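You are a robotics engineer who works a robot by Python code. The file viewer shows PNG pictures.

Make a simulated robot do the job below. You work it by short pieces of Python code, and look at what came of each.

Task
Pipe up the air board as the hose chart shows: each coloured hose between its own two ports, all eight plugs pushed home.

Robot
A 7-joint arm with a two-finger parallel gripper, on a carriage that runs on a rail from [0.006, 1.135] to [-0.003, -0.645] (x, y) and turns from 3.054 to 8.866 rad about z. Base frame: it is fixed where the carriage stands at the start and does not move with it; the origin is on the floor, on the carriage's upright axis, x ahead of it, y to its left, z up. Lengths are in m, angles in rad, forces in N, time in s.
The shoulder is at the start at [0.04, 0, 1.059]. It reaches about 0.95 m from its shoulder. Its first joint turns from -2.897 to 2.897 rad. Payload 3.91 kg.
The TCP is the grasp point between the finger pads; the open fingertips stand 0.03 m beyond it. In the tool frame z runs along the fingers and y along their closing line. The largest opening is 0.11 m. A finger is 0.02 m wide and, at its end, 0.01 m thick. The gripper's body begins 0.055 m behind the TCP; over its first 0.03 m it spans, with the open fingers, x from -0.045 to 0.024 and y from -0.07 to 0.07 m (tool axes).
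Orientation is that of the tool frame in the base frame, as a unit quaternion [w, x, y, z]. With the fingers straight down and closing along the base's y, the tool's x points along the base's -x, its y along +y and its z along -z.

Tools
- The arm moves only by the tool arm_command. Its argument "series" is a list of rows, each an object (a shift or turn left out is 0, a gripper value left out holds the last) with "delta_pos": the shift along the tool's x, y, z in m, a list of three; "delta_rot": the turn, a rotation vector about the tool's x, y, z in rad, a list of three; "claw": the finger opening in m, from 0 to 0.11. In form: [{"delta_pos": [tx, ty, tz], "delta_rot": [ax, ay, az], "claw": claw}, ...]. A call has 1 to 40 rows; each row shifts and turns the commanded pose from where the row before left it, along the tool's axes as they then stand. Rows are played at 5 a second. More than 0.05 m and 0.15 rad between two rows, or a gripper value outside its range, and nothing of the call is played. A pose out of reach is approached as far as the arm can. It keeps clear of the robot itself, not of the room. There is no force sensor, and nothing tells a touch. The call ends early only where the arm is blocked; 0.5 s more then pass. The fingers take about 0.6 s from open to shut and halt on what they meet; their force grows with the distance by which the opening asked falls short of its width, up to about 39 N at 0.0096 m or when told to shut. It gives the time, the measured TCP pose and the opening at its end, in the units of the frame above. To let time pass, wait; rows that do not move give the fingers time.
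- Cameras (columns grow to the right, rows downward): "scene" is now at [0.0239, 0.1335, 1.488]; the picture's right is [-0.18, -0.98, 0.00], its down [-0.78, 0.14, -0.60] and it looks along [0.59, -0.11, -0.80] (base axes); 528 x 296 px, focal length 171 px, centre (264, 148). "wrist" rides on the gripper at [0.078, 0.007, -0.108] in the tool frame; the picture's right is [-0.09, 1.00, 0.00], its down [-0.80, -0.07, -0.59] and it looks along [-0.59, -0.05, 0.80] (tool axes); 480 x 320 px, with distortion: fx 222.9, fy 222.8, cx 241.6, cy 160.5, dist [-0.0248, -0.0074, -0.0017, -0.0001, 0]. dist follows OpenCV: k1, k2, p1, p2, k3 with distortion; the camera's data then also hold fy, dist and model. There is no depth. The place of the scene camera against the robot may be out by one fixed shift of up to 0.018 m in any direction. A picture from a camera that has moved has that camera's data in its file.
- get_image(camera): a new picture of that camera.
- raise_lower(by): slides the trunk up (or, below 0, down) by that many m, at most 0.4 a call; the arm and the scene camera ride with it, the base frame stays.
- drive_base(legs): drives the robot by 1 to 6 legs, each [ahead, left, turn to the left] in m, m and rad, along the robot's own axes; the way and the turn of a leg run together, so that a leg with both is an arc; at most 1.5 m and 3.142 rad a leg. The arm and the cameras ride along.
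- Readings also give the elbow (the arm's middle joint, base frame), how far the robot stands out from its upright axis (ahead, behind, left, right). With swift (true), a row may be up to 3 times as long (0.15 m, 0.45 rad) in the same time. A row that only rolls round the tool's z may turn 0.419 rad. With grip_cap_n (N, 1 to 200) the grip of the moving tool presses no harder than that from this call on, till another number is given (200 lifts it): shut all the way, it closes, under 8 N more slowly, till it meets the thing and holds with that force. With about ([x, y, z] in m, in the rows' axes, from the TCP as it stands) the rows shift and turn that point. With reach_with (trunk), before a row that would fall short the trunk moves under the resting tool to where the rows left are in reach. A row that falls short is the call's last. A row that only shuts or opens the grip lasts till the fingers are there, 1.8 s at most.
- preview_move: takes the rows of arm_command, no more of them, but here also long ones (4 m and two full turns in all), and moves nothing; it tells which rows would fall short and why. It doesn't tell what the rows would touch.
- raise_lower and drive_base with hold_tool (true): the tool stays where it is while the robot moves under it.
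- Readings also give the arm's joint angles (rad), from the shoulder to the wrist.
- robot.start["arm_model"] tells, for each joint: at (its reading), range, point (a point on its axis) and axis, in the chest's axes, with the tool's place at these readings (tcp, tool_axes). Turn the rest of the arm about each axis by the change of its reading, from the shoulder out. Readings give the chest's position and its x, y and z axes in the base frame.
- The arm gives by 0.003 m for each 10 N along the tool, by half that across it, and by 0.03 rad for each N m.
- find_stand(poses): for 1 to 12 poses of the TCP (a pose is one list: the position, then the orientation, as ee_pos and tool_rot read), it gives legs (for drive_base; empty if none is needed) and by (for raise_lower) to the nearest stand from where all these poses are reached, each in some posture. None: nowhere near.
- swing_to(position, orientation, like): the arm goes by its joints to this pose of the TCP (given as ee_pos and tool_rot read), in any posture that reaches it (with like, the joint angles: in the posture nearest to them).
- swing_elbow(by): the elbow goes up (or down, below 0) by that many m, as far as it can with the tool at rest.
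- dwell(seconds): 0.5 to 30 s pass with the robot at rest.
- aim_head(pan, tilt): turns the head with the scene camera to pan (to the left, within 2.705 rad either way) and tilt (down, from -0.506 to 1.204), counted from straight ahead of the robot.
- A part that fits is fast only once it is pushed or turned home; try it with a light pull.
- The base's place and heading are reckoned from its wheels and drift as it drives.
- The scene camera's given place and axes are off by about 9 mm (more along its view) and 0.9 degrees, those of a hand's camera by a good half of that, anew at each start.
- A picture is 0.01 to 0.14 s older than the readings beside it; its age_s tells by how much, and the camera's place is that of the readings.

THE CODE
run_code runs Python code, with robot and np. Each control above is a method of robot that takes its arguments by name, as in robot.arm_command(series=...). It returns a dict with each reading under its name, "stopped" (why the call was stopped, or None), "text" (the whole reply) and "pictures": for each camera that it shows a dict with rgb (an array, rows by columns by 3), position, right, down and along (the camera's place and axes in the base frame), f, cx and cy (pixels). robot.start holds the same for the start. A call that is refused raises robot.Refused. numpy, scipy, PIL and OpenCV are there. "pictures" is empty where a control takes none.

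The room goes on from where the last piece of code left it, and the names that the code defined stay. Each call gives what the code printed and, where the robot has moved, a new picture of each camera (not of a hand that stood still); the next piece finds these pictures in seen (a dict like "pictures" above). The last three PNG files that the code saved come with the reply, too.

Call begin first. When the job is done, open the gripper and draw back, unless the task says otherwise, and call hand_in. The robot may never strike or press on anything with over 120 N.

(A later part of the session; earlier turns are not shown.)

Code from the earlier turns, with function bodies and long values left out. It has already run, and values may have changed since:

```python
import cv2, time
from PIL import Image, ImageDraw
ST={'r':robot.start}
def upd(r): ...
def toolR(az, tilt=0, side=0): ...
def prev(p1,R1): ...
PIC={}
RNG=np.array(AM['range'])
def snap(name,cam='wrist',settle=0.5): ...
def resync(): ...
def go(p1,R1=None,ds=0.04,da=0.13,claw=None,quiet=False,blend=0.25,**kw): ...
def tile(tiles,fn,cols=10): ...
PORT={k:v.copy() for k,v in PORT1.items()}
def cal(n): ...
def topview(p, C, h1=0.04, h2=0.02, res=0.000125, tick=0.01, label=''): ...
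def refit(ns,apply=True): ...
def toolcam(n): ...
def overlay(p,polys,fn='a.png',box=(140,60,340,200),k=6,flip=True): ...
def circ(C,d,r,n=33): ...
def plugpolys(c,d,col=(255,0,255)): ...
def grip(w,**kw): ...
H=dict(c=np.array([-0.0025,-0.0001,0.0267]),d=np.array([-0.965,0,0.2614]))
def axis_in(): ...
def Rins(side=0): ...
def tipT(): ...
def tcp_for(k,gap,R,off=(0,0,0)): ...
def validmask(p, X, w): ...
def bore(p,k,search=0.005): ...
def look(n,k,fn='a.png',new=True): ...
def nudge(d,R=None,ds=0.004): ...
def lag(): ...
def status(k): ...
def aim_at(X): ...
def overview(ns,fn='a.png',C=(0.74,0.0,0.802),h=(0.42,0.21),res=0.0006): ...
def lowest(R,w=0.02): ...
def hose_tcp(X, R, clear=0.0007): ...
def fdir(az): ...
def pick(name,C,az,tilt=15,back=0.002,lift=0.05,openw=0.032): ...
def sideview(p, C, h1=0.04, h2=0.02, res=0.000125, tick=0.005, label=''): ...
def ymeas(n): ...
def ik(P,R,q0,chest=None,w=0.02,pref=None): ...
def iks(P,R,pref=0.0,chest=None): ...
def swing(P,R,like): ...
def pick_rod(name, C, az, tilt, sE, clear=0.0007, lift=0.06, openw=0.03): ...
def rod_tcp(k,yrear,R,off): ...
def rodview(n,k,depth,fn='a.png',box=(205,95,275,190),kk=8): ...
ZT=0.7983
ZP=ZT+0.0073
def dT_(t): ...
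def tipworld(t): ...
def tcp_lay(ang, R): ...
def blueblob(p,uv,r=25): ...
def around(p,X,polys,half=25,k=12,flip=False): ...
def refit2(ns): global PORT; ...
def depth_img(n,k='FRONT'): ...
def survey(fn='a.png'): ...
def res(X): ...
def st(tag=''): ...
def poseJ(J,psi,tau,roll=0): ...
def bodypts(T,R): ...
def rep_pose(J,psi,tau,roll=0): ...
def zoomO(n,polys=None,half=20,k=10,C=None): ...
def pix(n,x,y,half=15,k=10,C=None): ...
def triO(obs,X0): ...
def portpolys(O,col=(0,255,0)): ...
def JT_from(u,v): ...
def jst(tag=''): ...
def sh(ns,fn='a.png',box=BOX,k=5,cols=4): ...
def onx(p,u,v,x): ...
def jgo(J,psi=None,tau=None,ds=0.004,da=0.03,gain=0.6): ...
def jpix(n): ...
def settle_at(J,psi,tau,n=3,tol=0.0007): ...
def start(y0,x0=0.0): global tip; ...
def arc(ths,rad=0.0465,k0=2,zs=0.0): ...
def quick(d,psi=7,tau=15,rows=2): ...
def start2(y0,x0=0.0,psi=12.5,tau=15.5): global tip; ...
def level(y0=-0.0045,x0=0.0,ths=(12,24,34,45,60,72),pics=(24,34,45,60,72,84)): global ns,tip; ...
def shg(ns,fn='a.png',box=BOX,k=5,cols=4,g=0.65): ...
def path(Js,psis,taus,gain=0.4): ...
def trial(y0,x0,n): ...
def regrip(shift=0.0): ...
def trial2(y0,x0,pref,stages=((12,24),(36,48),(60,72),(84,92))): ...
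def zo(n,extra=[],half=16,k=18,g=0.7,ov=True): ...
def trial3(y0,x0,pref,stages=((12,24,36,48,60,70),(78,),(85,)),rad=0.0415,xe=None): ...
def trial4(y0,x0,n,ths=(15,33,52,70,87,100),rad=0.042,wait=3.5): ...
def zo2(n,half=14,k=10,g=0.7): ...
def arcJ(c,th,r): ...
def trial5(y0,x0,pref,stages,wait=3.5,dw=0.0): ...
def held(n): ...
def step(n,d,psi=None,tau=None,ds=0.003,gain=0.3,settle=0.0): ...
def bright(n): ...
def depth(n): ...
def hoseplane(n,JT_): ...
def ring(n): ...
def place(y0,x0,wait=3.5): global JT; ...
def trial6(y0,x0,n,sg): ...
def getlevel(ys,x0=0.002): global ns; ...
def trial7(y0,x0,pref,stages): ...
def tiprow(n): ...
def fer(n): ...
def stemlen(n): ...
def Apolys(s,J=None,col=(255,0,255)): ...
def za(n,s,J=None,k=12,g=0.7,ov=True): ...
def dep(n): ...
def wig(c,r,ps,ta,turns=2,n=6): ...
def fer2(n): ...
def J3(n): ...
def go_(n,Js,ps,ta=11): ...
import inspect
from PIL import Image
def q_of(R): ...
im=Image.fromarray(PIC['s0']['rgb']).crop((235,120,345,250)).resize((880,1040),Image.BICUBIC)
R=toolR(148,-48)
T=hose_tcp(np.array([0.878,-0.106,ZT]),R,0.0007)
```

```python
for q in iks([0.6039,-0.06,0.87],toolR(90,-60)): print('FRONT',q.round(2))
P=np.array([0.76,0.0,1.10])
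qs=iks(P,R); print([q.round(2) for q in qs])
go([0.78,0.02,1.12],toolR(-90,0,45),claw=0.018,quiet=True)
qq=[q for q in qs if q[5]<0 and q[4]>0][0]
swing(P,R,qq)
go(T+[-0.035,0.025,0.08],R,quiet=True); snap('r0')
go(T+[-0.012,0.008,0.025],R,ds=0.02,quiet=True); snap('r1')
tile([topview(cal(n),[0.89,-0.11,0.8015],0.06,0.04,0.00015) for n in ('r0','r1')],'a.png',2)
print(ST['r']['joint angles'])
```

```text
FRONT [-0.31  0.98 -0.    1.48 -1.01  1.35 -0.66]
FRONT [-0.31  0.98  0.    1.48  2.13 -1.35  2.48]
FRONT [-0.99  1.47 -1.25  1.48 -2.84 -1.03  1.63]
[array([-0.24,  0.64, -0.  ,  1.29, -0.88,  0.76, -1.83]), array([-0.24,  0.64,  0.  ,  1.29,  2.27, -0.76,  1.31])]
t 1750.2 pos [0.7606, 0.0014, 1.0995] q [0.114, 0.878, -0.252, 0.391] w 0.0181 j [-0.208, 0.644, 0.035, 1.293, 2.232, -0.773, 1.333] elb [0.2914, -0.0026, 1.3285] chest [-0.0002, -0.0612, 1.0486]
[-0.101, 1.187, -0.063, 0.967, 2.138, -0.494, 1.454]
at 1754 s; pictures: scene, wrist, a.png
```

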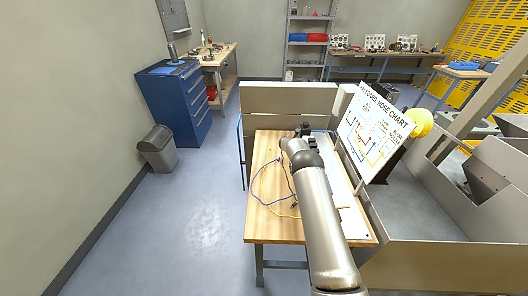

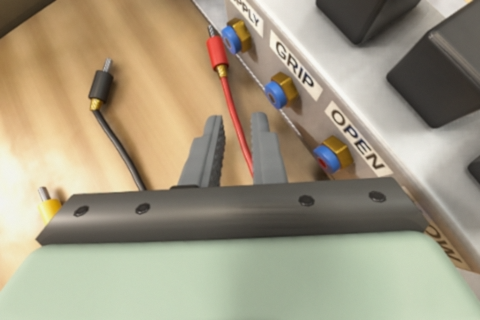

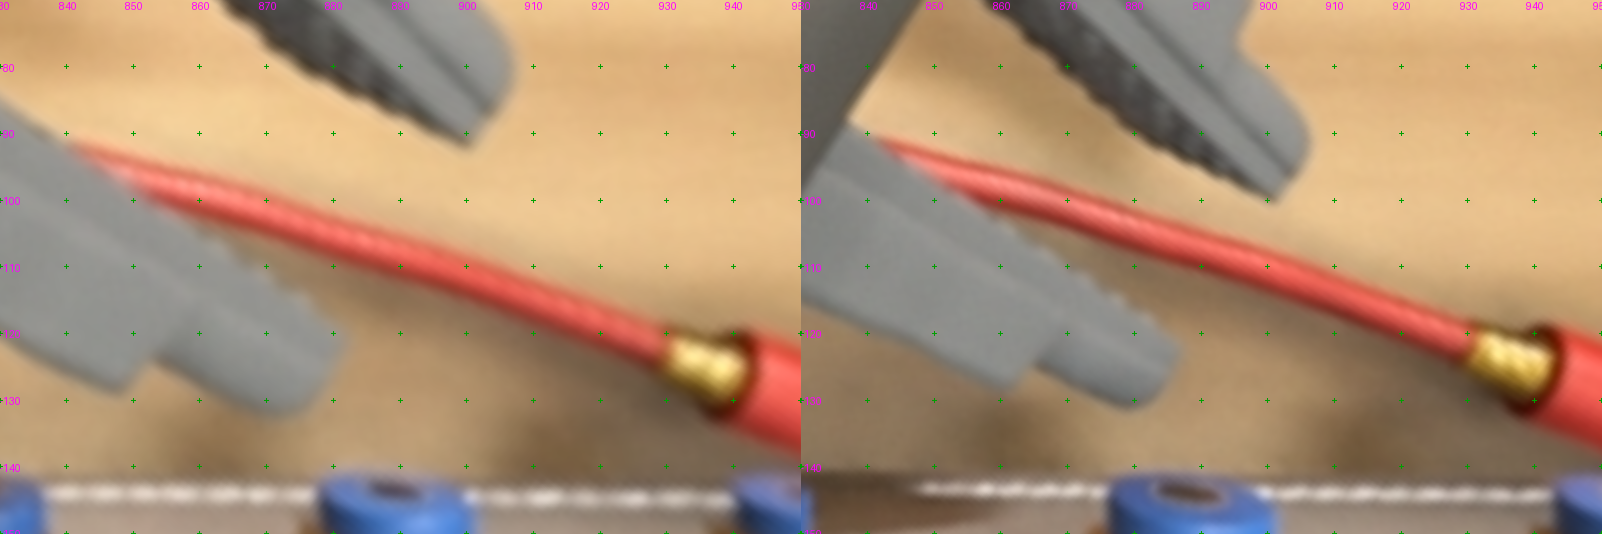

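```python
T[1]+=0.0018
go(T,R,ds=0.008,quiet=True); grip(0.0,grip_cap_n=15); st('pinch')
nudge([-0.008,0.012,0.004],ds=0.005)
R2=toolR(180,-48); T2=hose_tcp(np.array([0.862,-0.062,ZT]),R2,0.0007)
go(T2+[0,0,0.012],R2,ds=0.008,da=0.08,quiet=True); snap('r2')
go(T2+[-0.008,0,0.001],R2,ds=0.006,quiet=True); grip(0.018,grip_cap_n=200)
nudge([-0.01,0,0.05],ds=0.015); snap('r3')
tile([topview(cal(n),[0.92,-0.07,ZP],0.06,0.04,0.00015) for n in ('r2','r3')],'a.png',2)
```

```text
pinch p [ 0.8646 -0.0955  0.8289] lag mm [-0.1  0.3  1.8] rot [-0.26 -0.39  0.01] w 0.0054
at 1764 s; pictures: scene, wrist, a.png
```

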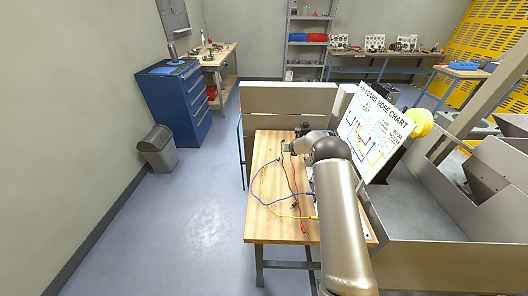

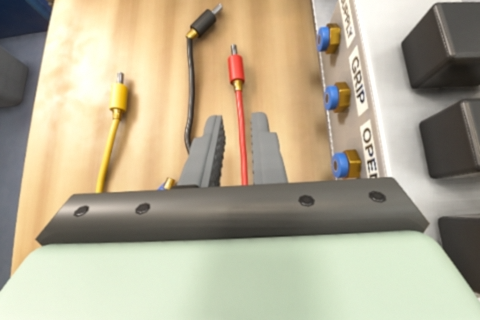

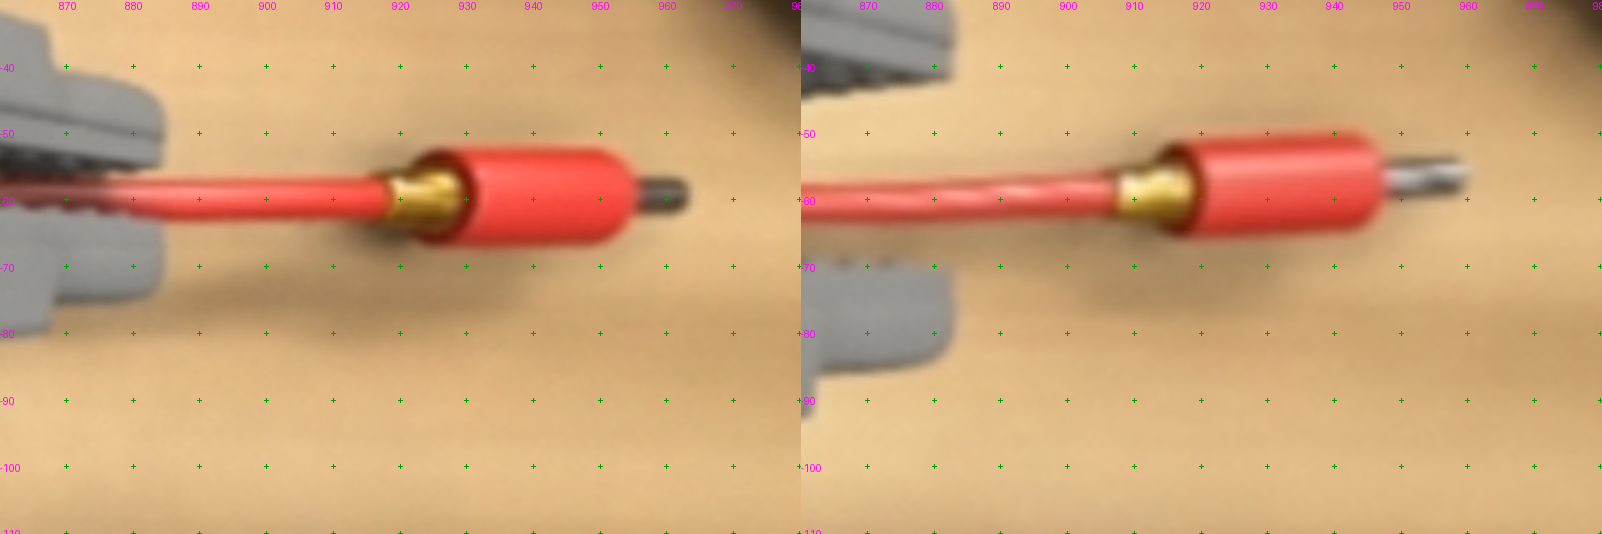

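```python
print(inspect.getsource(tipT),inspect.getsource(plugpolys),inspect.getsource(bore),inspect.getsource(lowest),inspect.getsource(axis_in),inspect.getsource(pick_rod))
def pickrev(name,C,head,tilt=60,fwd=0.003,lift=0.05,openw=0.030):
    f=fdir(head); R=toolR(head+180,-tilt); C=np.array([C[0],C[1],ZP])
    T=hose_tcp(C+fwd*f,R,0.0007)
    go(T+[0,0,0.022],R,ds=0.02,claw=openw,quiet=True); go(T+[0,0,0.006],R,ds=0.008,quiet=True); go(T,R,ds=0.003,quiet=True); snap(name+'a')
    grip(0.0,grip_cap_n=200); p2=cal(snap(name+'b')); print('w',ST['r']['grip_width'])
    c=p2['Rt'].T@(C-p2['t']); d=p2['Rt'].T@f; print('c',c,'d',d); c[1]=-0.0002; d[1]=0; d/=np.linalg.norm(d)
    H.clear(); H.update(c=c,d=d)
    if lift: go(T+[0,0,lift],R,ds=0.02,quiet=True)
    snap(name+'c')
    tile([overlay(toolcam(name+n),plugpolys(c,d),None,box=(205,70,275,150),k=8) for n in 'abc'],'a.png',3)
pickrev('rf',[0.930,-0.058],3)
```

```text
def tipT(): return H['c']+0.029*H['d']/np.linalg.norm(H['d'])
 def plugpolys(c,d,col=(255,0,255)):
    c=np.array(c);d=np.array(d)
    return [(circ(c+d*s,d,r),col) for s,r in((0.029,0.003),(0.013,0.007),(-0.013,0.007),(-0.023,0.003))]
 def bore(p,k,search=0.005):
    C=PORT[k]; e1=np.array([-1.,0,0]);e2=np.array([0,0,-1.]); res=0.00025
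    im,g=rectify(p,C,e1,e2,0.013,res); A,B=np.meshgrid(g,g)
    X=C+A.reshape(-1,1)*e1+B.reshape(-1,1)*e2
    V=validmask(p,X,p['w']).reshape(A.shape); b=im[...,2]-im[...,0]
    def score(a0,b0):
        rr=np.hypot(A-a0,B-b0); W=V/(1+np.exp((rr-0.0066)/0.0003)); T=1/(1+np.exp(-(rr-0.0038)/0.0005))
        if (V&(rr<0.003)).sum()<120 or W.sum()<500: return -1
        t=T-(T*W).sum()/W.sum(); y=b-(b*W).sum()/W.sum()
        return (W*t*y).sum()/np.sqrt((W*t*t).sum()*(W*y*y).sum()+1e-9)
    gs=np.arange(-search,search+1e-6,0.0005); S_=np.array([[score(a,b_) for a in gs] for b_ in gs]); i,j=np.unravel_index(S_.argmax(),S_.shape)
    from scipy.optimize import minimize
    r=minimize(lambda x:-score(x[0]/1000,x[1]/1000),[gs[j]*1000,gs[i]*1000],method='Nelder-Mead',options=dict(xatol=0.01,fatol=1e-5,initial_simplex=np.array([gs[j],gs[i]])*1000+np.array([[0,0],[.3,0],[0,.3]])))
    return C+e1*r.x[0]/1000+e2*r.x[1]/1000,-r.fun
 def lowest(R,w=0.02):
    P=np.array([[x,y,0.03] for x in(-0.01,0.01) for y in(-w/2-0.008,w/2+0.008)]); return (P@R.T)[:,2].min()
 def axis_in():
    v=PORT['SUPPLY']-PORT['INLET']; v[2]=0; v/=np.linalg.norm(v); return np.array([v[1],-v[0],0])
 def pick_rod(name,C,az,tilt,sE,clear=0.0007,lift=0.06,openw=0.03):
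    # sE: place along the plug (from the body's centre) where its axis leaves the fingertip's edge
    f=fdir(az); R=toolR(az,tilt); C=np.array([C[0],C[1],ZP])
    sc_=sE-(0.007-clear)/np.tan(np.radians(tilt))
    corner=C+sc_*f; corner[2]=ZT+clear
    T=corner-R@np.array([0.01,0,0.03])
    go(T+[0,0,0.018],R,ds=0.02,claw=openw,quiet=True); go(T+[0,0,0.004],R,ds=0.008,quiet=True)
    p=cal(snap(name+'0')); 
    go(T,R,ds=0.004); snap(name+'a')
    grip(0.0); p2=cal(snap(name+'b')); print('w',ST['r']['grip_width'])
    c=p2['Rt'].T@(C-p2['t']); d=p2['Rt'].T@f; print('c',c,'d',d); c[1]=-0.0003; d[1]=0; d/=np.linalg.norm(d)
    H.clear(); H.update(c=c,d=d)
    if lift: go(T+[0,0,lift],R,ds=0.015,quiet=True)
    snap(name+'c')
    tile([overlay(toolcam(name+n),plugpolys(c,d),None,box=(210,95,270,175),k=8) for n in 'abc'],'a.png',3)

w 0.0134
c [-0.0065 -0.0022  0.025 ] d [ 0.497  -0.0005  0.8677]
at 1770 s; pictures: scene, wrist, a.png
```

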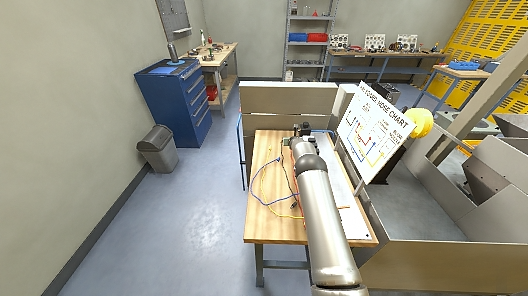

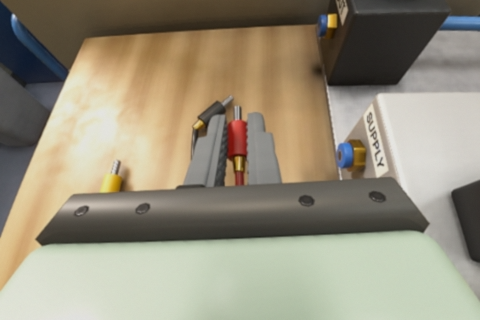

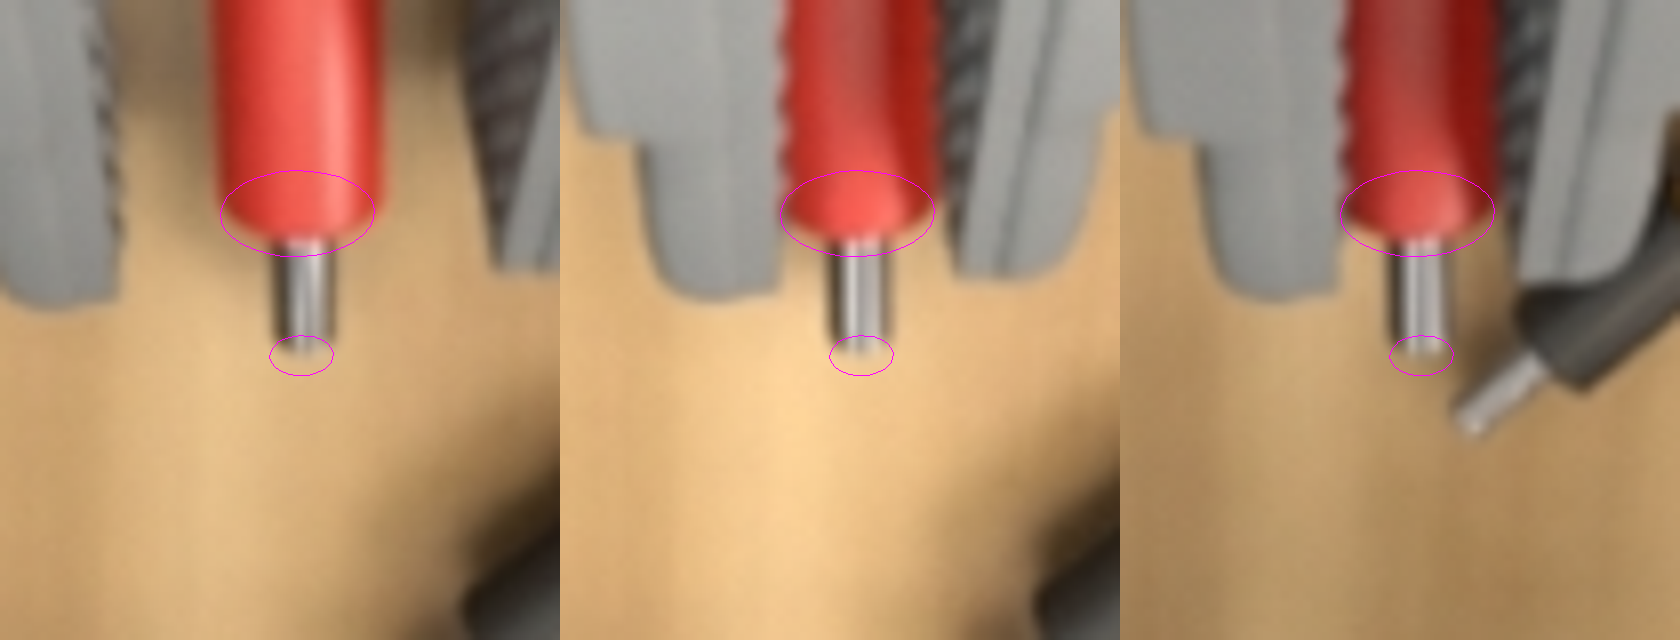

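```python
H['c']=H['c']-0.0017*H['d']
def Rrev(head,side=0,dp=0):
    t=np.degrees(np.arctan2(H['d'][2],H['d'][0])); return toolR(head+180,-t+dp,side)
def goc(C,R,**kw): return go(np.array(C)-R@H['c'],R,**kw)
def szoom(ns,box=(235,120,345,250),k=6):
    ims=[Image.fromarray(PIC[n]['rgb']).crop(box).resize(((box[2]-box[0])*k,(box[3]-box[1])*k),Image.BICUBIC) for n in ns]
    tile(ims,'b.png',3)
goc([0.90,-0.07,0.85],Rrev(-20),ds=0.015,da=0.1,quiet=True)
goc([0.85,-0.07,0.85],Rrev(-45),ds=0.015,da=0.1,quiet=True); snap('s0','scene')
goc([0.78,-0.07,0.85],Rrev(-65),ds=0.015,da=0.1,quiet=True); snap('s1','scene')
szoom(['s0','s1'])
print(ST['r']['joint angles'])
```

```text
[-0.489, 1.258, -0.538, 1.007, 2.45, -0.929, 1.908]
at 1776 s; pictures: scene, wrist, b.png
```

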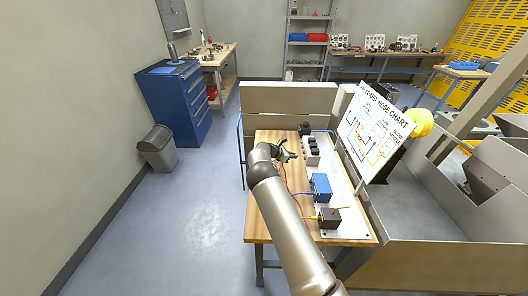

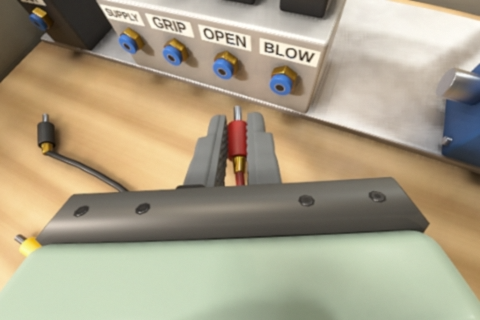

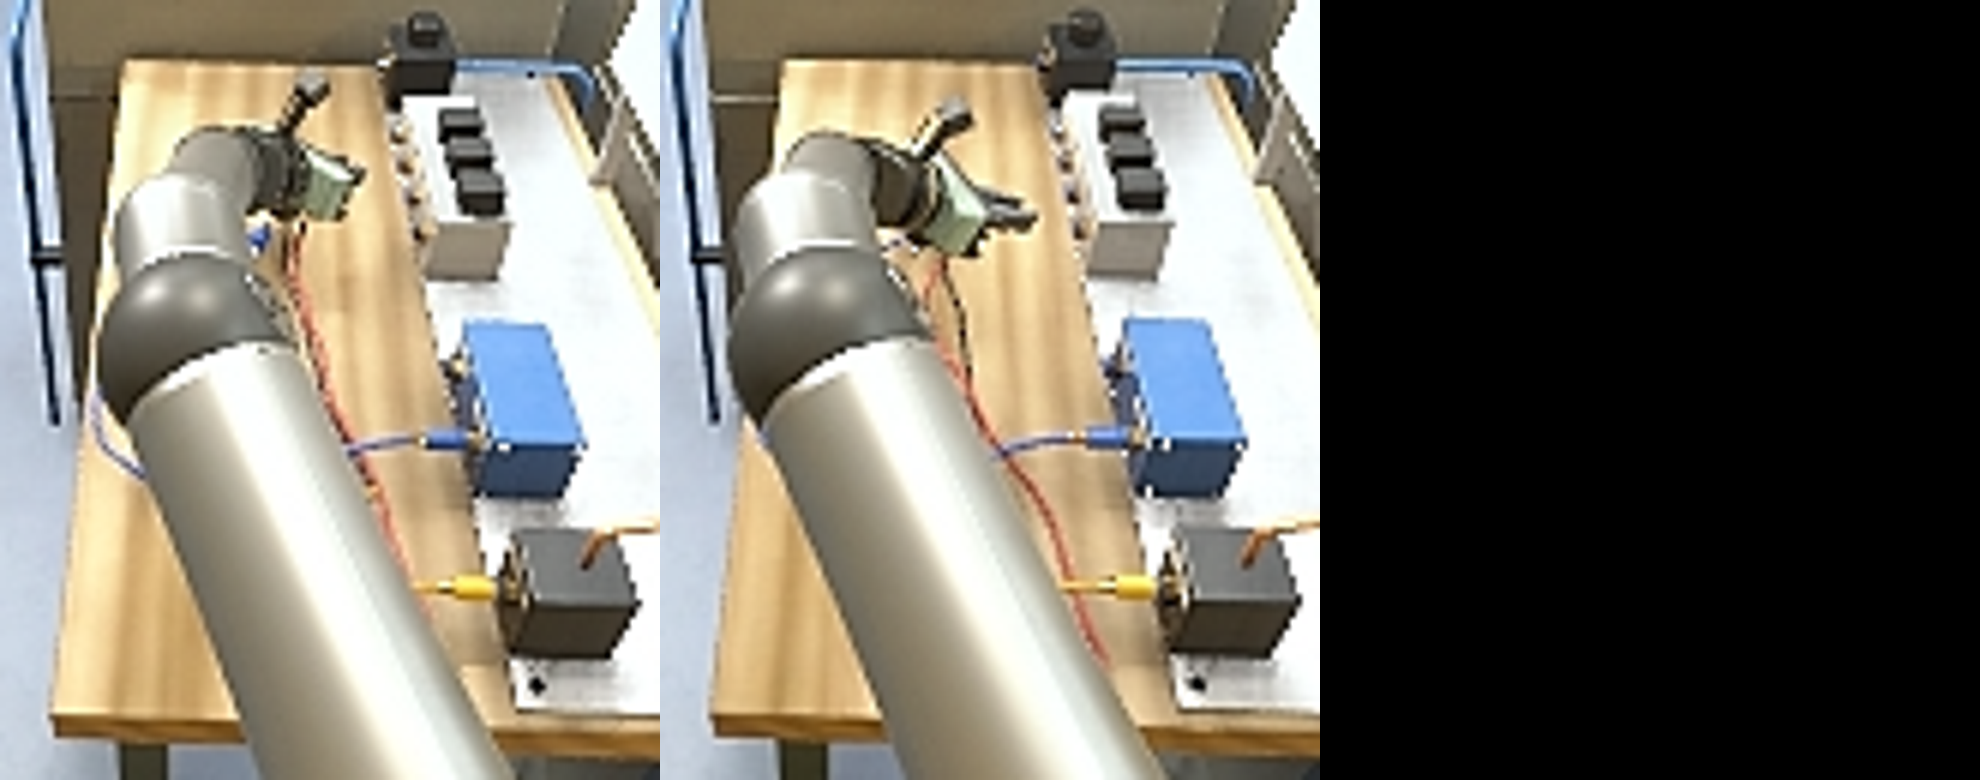

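```python
r=upd(robot.swing_elbow(by=0.08)); print(r['joint angles'],r['elbow']); resync()
aim_at([0.5,-0.03,0.8]); snap('s0','scene')
p=PIC['s0']; Image.fromarray(p['rgb']).crop((184,40,344,240)).resize((960,1200),Image.BICUBIC).save('b.png')
```

```text
[-0.351, 1.213, -0.225, 1.005, 2.122, -1.038, 2.03] [0.388, 0.0594, 1.1494]
at 1778 s; pictures: scene, wrist, b.png
```

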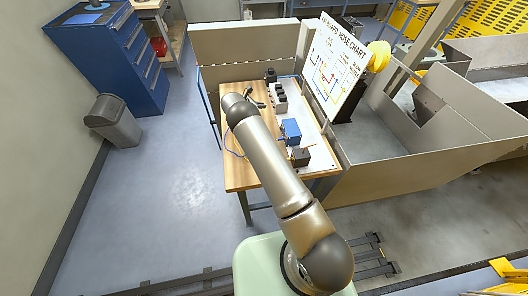

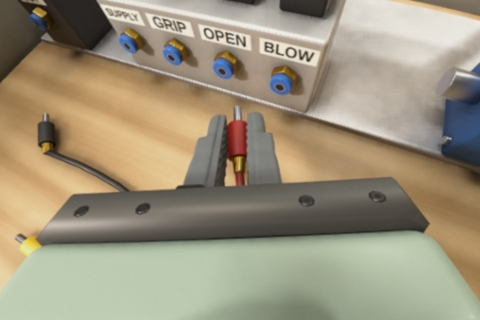

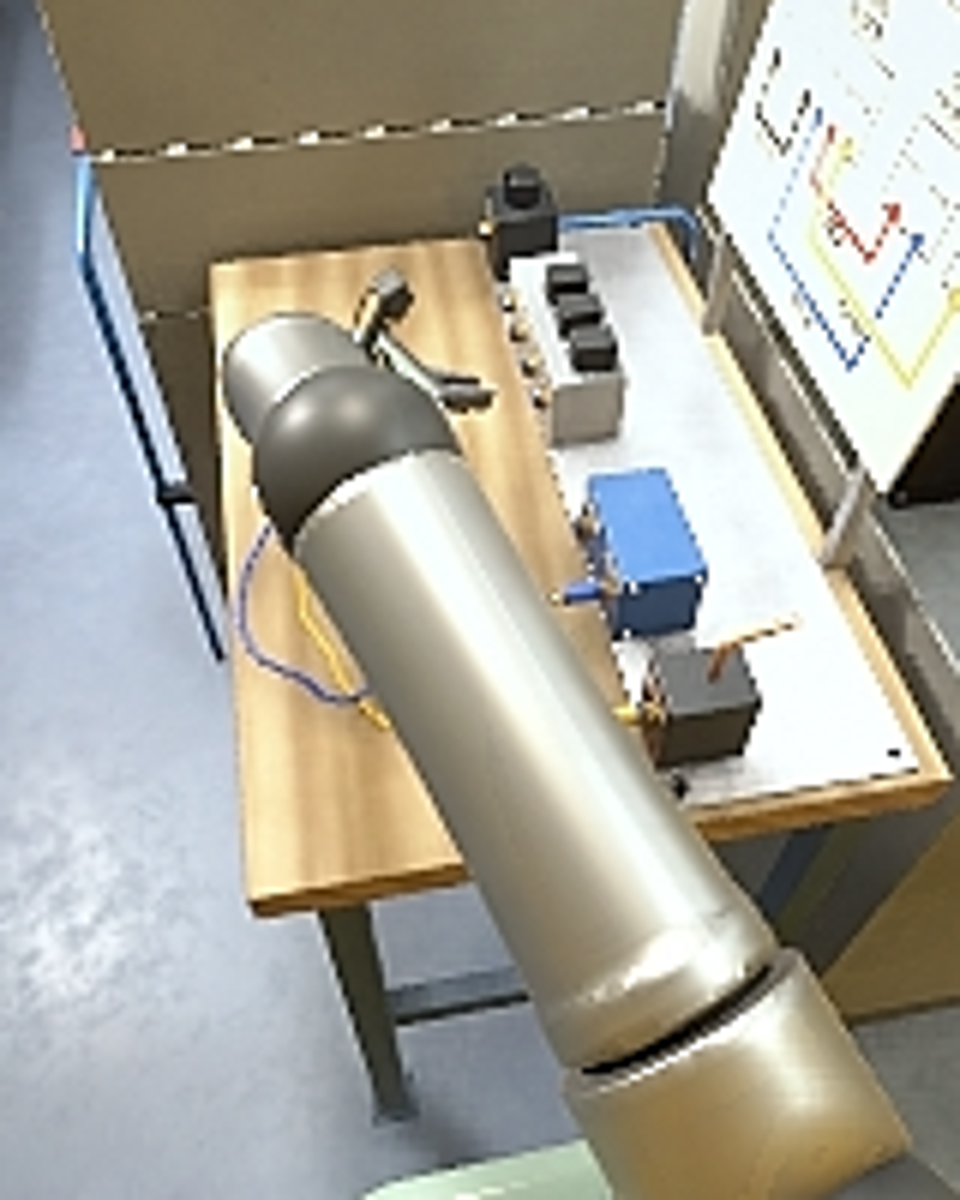

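```python
r=upd(robot.swing_elbow(by=-0.07)); print(r['joint angles'],r['elbow']); resync()
snap('s0','scene')
p=PIC['s0']; Image.fromarray(p['rgb']).crop((184,40,344,240)).resize((960,1200),Image.BICUBIC).save('b.png')
```

```text
[0.182, 1.452, 1.061, 1.005, 0.979, -1.635, 2.021] [0.4181, -0.0925, 1.0793]
at 1781 s; pictures: scene, wrist, b.png
```

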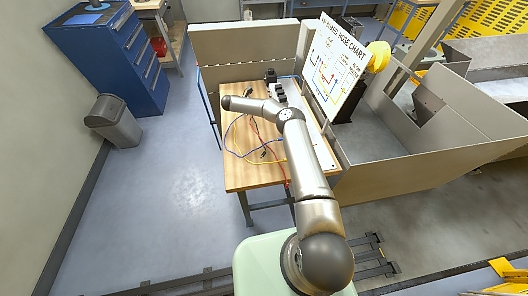

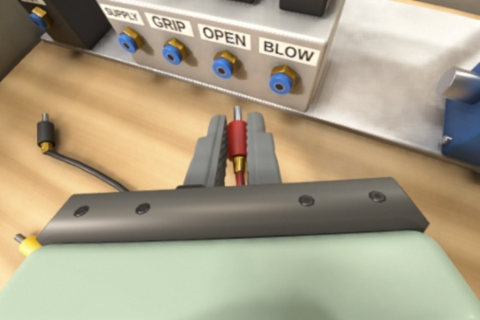

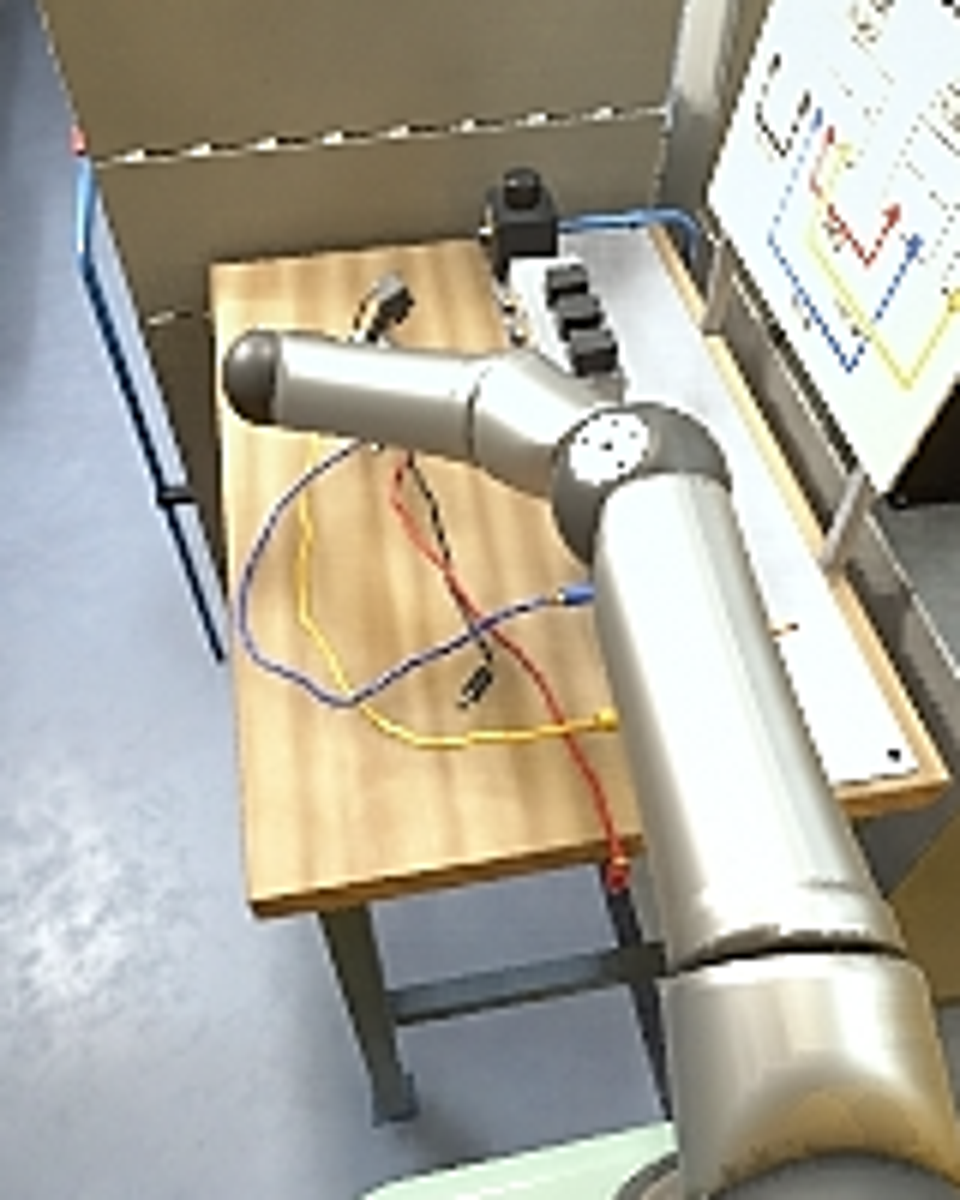

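```python
r=upd(robot.swing_elbow(by=0.06)); resync()
def RinsR(side=0,dp=0,dy=0):
    a=axis_in(); return Rrev(np.degrees(np.arctan2(a[1],a[0]))+dy,side,dp)
R=RinsR(-50)
T=tcp_for('OPEN',0.025,R); print(T,[q.round(2) for q in iks(T,R)]); print(prev(T,R))
goc([0.80,-0.068,0.852],Rrev(-75,-25),ds=0.015,da=0.1,quiet=True)
go(T,R,ds=0.015,da=0.1); snap('f0')
go(tcp_for('OPEN',0.012,R),R,ds=0.006); snap('f1')
x=refit(['f0','f1'],apply=False)
e,s_=look('f1','OPEN',new=False)
print(ST['r']['joint angles'])
```

```text
[ 0.8059 -0.0545  0.8602] [array([-0.26,  1.44, -0.  ,  0.63, -1.34,  1.3 , -0.18]), array([-0.26,  1.44,  0.  ,  0.63,  1.8 , -1.3 ,  2.96])]
every row is in reach
go err mm [-1.   1.8 -1.4] deg [-0.22  0.08  0.23]
go err mm [ 1.4  1.5 -0.6] deg [-0.23 -0.05  0.2 ]
refit [('f0', 'BLOW'), ('f0', 'OPEN'), ('f0', 'GRIP'), ('f0', 'SUPPLY'), ('f1', 'BLOW'), ('f1', 'OPEN')] shift mm [-0.4 -1.1  1.6] yaw deg -0.08 cost 3.1
f1 tip-port (reading) [ 1.2 14.6 -1.5] bore seen at [-1.1  0.   1.8] score 0.97 => tip-bore [ 2.3 14.6 -3.3]
  seen BLOW [-0.8  0.   1.8] 1.0
[-0.093, 1.466, 0.49, 0.665, 1.312, -1.443, 2.971]
at 1791 s; pictures: scene, wrist, a.png
```

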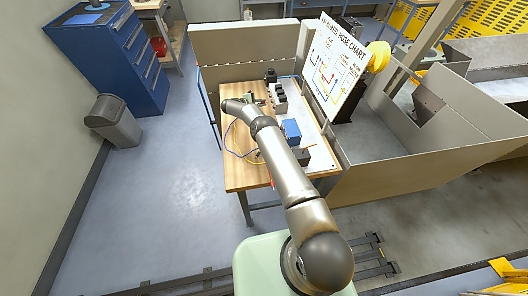

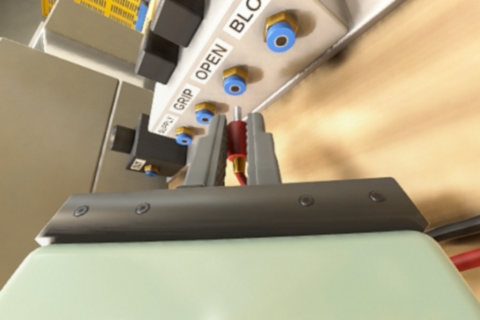

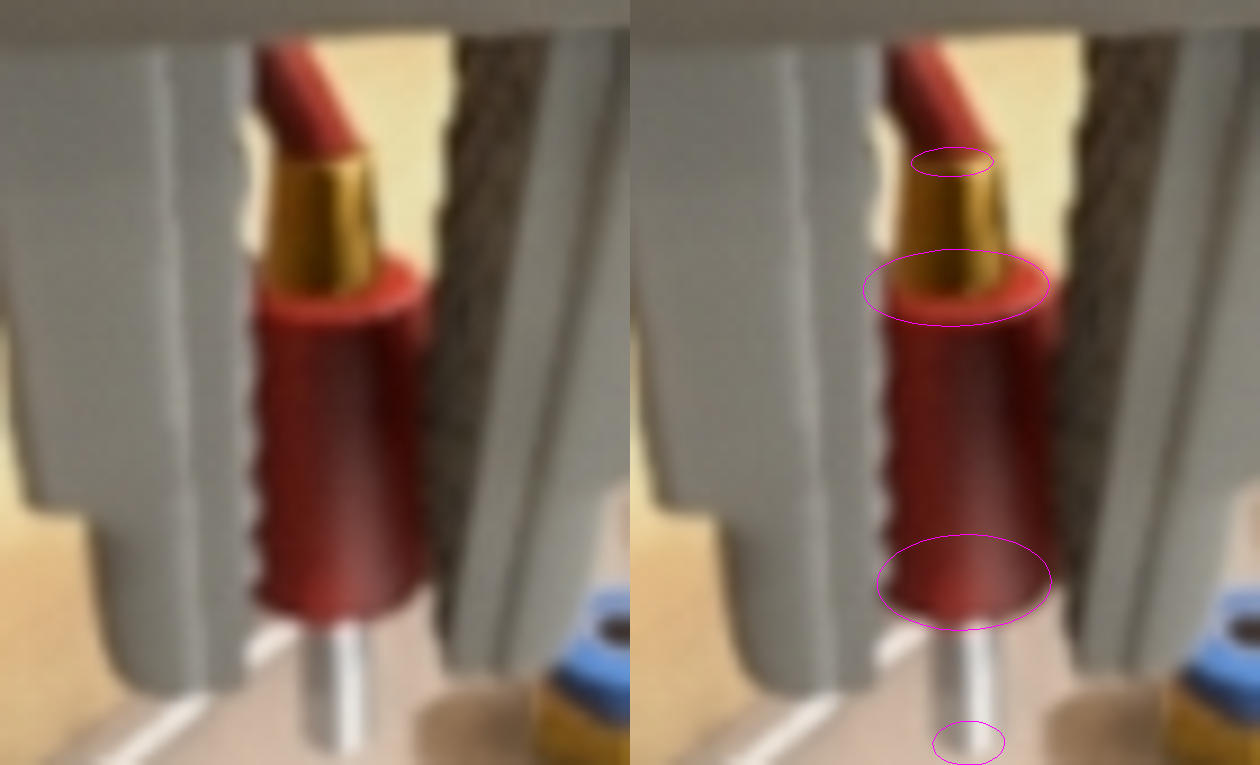

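```python
print(RNG.round(2))
for side in (-40,-45,-50):
  for pref in (-0.5,0,0.5):
    R=RinsR(side); T=tcp_for('OPEN',-0.01,R)
    q,e=ik(T,R,ST['r']['joint angles'],w=0.002,pref=pref); print(side,pref,q.round(2),round(e,4))
```

```text
[[-2.86  2.86]
 [-1.47  2.06]
 [-2.57  2.57]
 [ 0.03  2.57]
 [-2.86  2.86]
 [-2.01  2.01]
 [-3.    3.  ]]
-40 -0.5 [-0.35  1.47 -0.5   0.59  2.38 -1.16  2.64] 0.0
-40 0 [-0.21  1.44  0.    0.59  1.87 -1.29  2.73] 0.0
-40 0.5 [-0.07  1.47  0.5   0.59  1.39 -1.44  2.74] 0.0
-45 -0.5 [-0.37  1.45 -0.5   0.67  2.33 -1.11  2.78] 0.0
-45 0 [-0.21  1.41  0.    0.67  1.82 -1.26  2.87] 0.0
-45 0.5 [-0.06  1.45  0.5   0.67  1.34 -1.43  2.87] 0.0
-50 -0.5 [-0.02  1.45  0.58  0.72  1.22 -1.46  2.98] 0.0004
-50 0 [-0.02  1.46  0.59  0.73  1.2  -1.46  2.98] 0.0002
-50 0.5 [-0.01  1.46  0.61  0.73  1.19 -1.47  2.98] 0.0
at 1791 s; pictures: none, as the robot has not moved
```

```python
def look2(n,k,fn='a.png',new=True,box=(205,70,275,175)):
    if new: snap(n)
    p=cal(n); a=axis_in(); tip=p['t']+p['Rt']@tipT(); X,s_=bore(p,k)
    dd=p['Rt']@H['d']
    print(n,'tip-port',((tip-PORT[k])*1000).round(1),'bore at',((X-PORT[k])*1000).round(1),'s',round(s_,2),'tip-bore',((tip-X)*1000).round(1),'axis err deg',np.degrees(dd-a).round(1))
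    c=p['t']+p['Rt']@H['c']
    polys=plugpolys(c,dd)+[(circ(X,a,0.0037),(0,255,0)),(circ(X,a,0.0085),(0,255,0))]
    if fn: tile([overlay(p,pl,None,box=box,k=8,flip=False) for pl in ([],polys)],fn,2)
    return tip-X,s_
R=RinsR(-43)
go(tcp_for('OPEN',0.014,R,(-0.001,0,0.0018)),R,ds=0.006,da=0.05); e,s_=look2('f2','OPEN',fn=None)
nudge([-e[0],0.007-e[1],-e[2]]); e,s_=look2('f3','OPEN')
x=refit(['f0','f1','f2','f3'],apply=False)
print(ST['r']['joint angles'])
```

```text
go err mm [-0.2  1.2 -1.4] deg [0.08 0.01 0.01]
f2 tip-port [-1.4 14.2  0.5] bore at [-2.3  0.   3.4] s 0.97 tip-bore [ 0.9 14.2 -2.9] axis err deg [ 0.  -0.  -0.1]
f3 tip-port [-2.7  7.6  3.2] bore at [-1.2  0.   2.7] s 0.97 tip-bore [-1.4  7.6  0.5] axis err deg [ 0.1 -0.  -0.1]
refit [('f0', 'BLOW'), ('f0', 'OPEN'), ('f0', 'GRIP'), ('f0', 'SUPPLY'), ('f1', 'BLOW'), ('f1', 'OPEN'), ('f2', 'BLOW'), ('f2', 'OPEN'), ('f2', 'GRIP'), ('f3', 'BLOW'), ('f3', 'OPEN'), ('f3', 'GRIP')] shift mm [-0.4 -1.2  1.7] yaw deg -0.09 cost 4.8
[-0.079, 1.456, 0.517, 0.642, 1.358, -1.457, 2.82]
at 1794 s; pictures: scene, wrist, a.png
```

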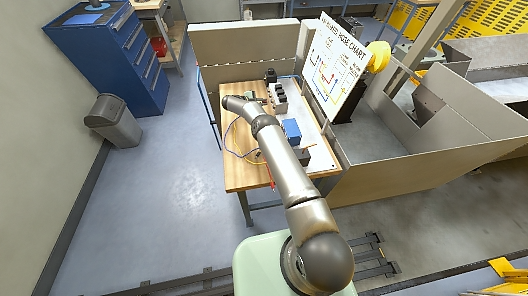

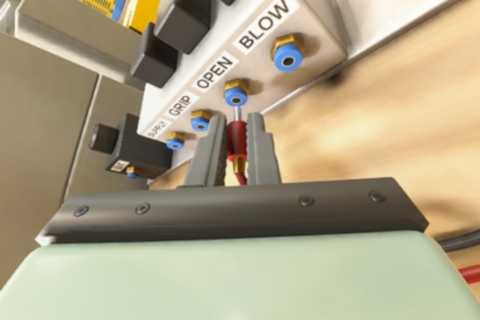

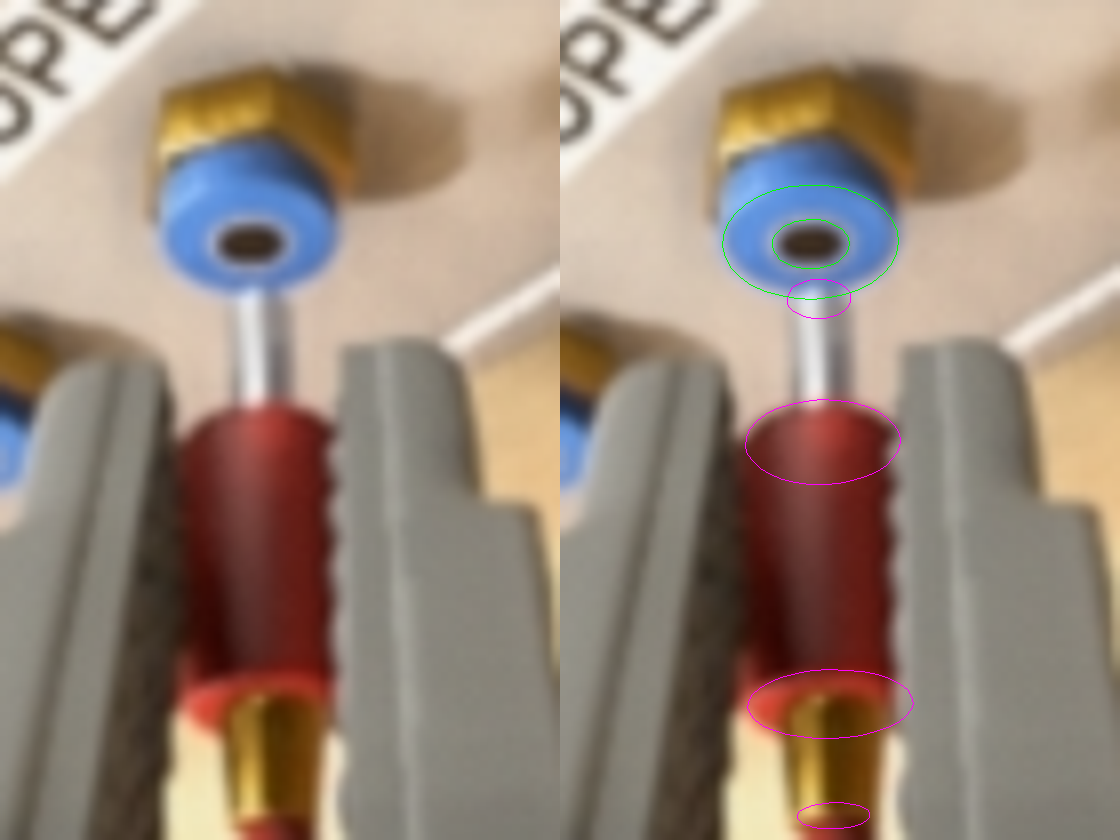

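```python
PORT0={k:v.copy() for k,v in PORT.items()}
x=refit(['f0','f1','f2','f3'],apply=True)
e,s_=look2('f3','OPEN',new=False,fn=None)
nudge([-e[0],0.004-e[1],-e[2]],ds=0.003); e,s_=look2('f4','OPEN',fn=None)
def crop(n,box=(212,80,262,180),k=6,lab=None):
    im=Image.fromarray(PIC[n]['rgb']).crop(box).resize(((box[2]-box[0])*k,(box[3]-box[1])*k),Image.BICUBIC); d=ImageDraw.Draw(im)
    for v in range((box[1]+9)//10*10,box[3],10): d.line([(0,(v-box[1]+.5)*k),(8,(v-box[1]+.5)*k)],fill=(255,0,255)); d.text((10,(v-box[1])*k-3),str(v),fill=(255,0,255))
    d.text((50,2),lab or n,fill=(255,255,0)); return im
grip(0.0,grip_cap_n=1); snap('f5',settle=1.0); status('OPEN')
tile([crop(n) for n in ('f3','f4','f5')],'a.png',6)
```

```text
refit [('f0', 'BLOW'), ('f0', 'OPEN'), ('f0', 'GRIP'), ('f0', 'SUPPLY'), ('f1', 'BLOW'), ('f1', 'OPEN'), ('f2', 'BLOW'), ('f2', 'OPEN'), ('f2', 'GRIP'), ('f3', 'BLOW'), ('f3', 'OPEN'), ('f3', 'GRIP')] shift mm [-0.4 -1.2  1.7] yaw deg -0.09 cost 4.8
f3 tip-port [-2.3  8.9  1.5] bore at [ 0.4  0.  -0.2] s 0.97 tip-bore [-2.7  8.9  1.7] axis err deg [ 0.2 -0.  -0.1]
f4 tip-port [-1.1  3.2 -0. ] bore at [-0.7  0.  -0.3] s 0.92 tip-bore [-0.3  3.2  0.3] axis err deg [ 0.2 -0.  -0.1]
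tip meas [-1.1  3.3  0.4] cmd [1.3 3.6 1. ] lag [-2.3 -0.2 -0.5] rot [ 0.05  0.11 -0.05] w 0.0146
at 1799 s; pictures: scene, wrist, a.png
```

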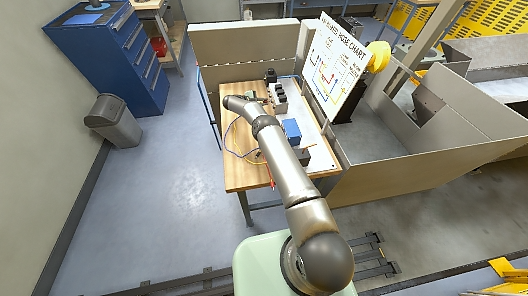

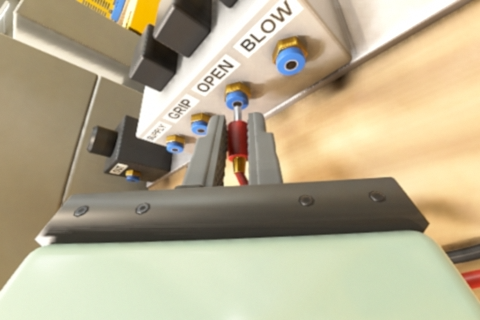

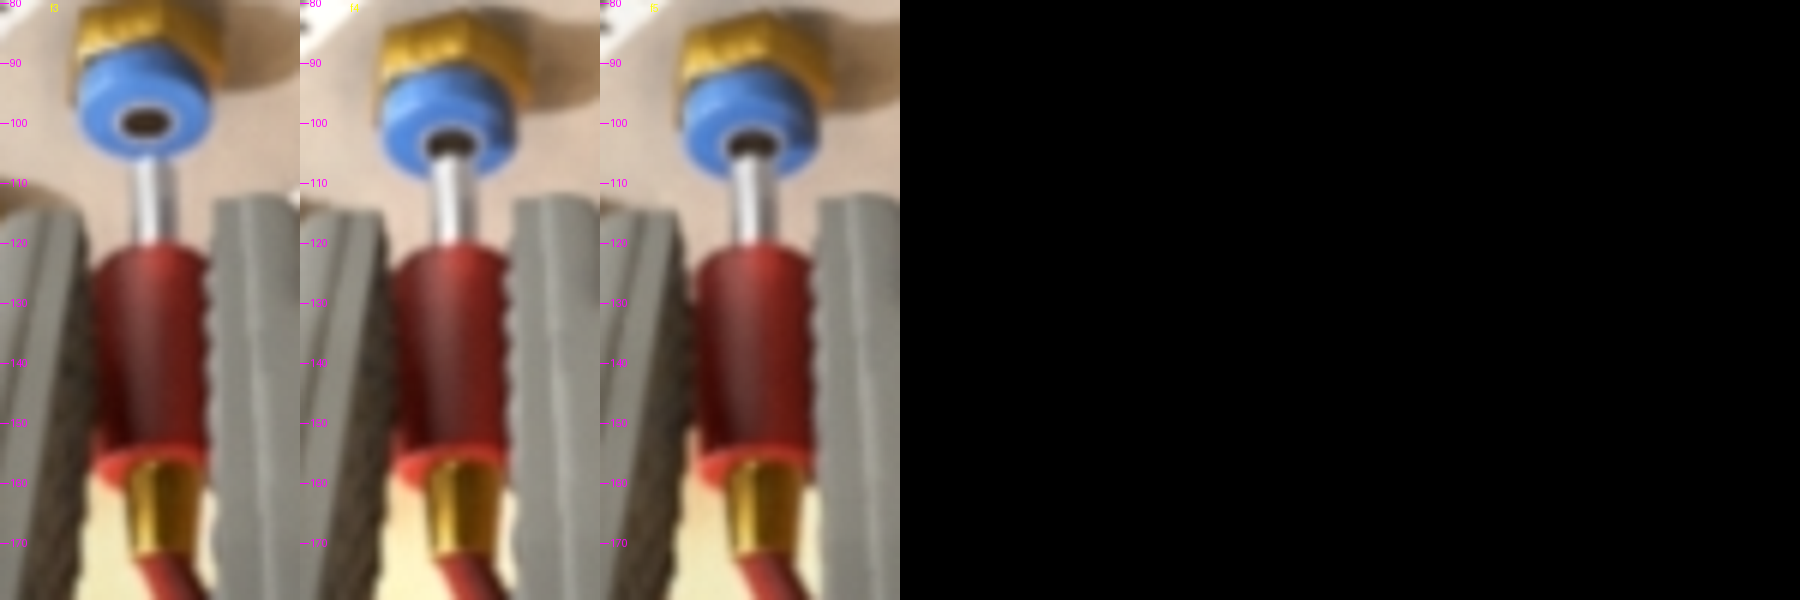

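```python
def track(n0,n1,box,search=14,up=4):
    A=PIC[n0]['rgb'].astype(np.float32); B=PIC[n1]['rgb'].astype(np.float32)
    x0,y0,x1,y1=box; Tm=cv2.resize(A[y0:y1,x0:x1],None,fx=up,fy=up,interpolation=cv2.INTER_CUBIC)
    S=cv2.resize(B[y0-search:y1+search,x0-search:x1+search],None,fx=up,fy=up,interpolation=cv2.INTER_CUBIC)
    M=cv2.matchTemplate(S,Tm,cv2.TM_CCOEFF_NORMED); j,i=np.unravel_index(M.argmax(),M.shape)
    def sub(a,b,c): return 0.5*(a-c)/(a-2*b+c) if (a-2*b+c)!=0 else 0
    di=sub(M[j,i-1],M[j,i],M[j,i+1]) if 0<i<M.shape[1]-1 else 0; dj=sub(M[j-1,i],M[j,i],M[j+1,i]) if 0<j<M.shape[0]-1 else 0
    return np.array([(i+di)/up-search,(j+dj)/up-search]),float(M.max())
PB=(231,150,244,166); QB=(224,80,251,97)
def trk(n):
    a,sa=track('f5',n,PB); b,sb=track('f5',n,QB,search=20); tm,tc,rv=lag()
    print(n,'plug px',a.round(2),round(sa,2),'port px',b.round(2),round(sb,2),'tip meas',((tm-PORT['OPEN'])*1000).round(1),'cmd',((tc-PORT['OPEN'])*1000).round(1),'w',ST['r']['grip_width'])
ax=axis_in()
ns=[]
for i in range(7):
    nudge(ax*0.0015,ds=0.0015); n='h%d'%i; snap(n); trk(n); ns.append(n)
tile([crop(n,k=5) for n in ns],'a.png',7)
```

```text
h0 plug px [-0.01 -0.  ] 1.0 port px [-0.12  0.64] 1.0 tip meas [-0.2  1.5  1. ] cmd [1.2 2.1 1. ] w 0.0146
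h1 plug px [-0.02  0.  ] 1.0 port px [-0.03  0.72] 1.0 tip meas [-0.1  1.5  1. ] cmd [1.2 0.6 1. ] w 0.0146
h2 plug px [-0.03 -0.06] 0.97 port px [-0.33  3.2 ] 0.99 tip meas [-0.8 -0.5 -0.1] cmd [ 1.2 -0.9  1. ] w 0.0146
h3 plug px [-0.02 -0.  ] 1.0 port px [0.53 3.85] 0.98 tip meas [ 0.2 -1.1  0.1] cmd [ 1.2 -2.4  1. ] w 0.0146
h4 plug px [-0.06 -0.08] 0.98 port px [0.72 6.96] 0.98 tip meas [-0.1 -5.2 -0.3] cmd [ 1.2 -3.9  1. ] w 0.0146
h5 plug px [-0.08 -0.05] 0.98 port px [0.63 8.04] 0.97 tip meas [ 0.4 -5.2 -0.5] cmd [ 1.2 -5.4  1. ] w 0.0147
h6 plug px [-0.01 -0.1 ] 0.97 port px [0.6  9.34] 0.97 tip meas [-0.  -6.5 -0.4] cmd [ 1.1 -6.9  1. ] w 0.0147
at 1810 s; pictures: scene, wrist, a.png
```

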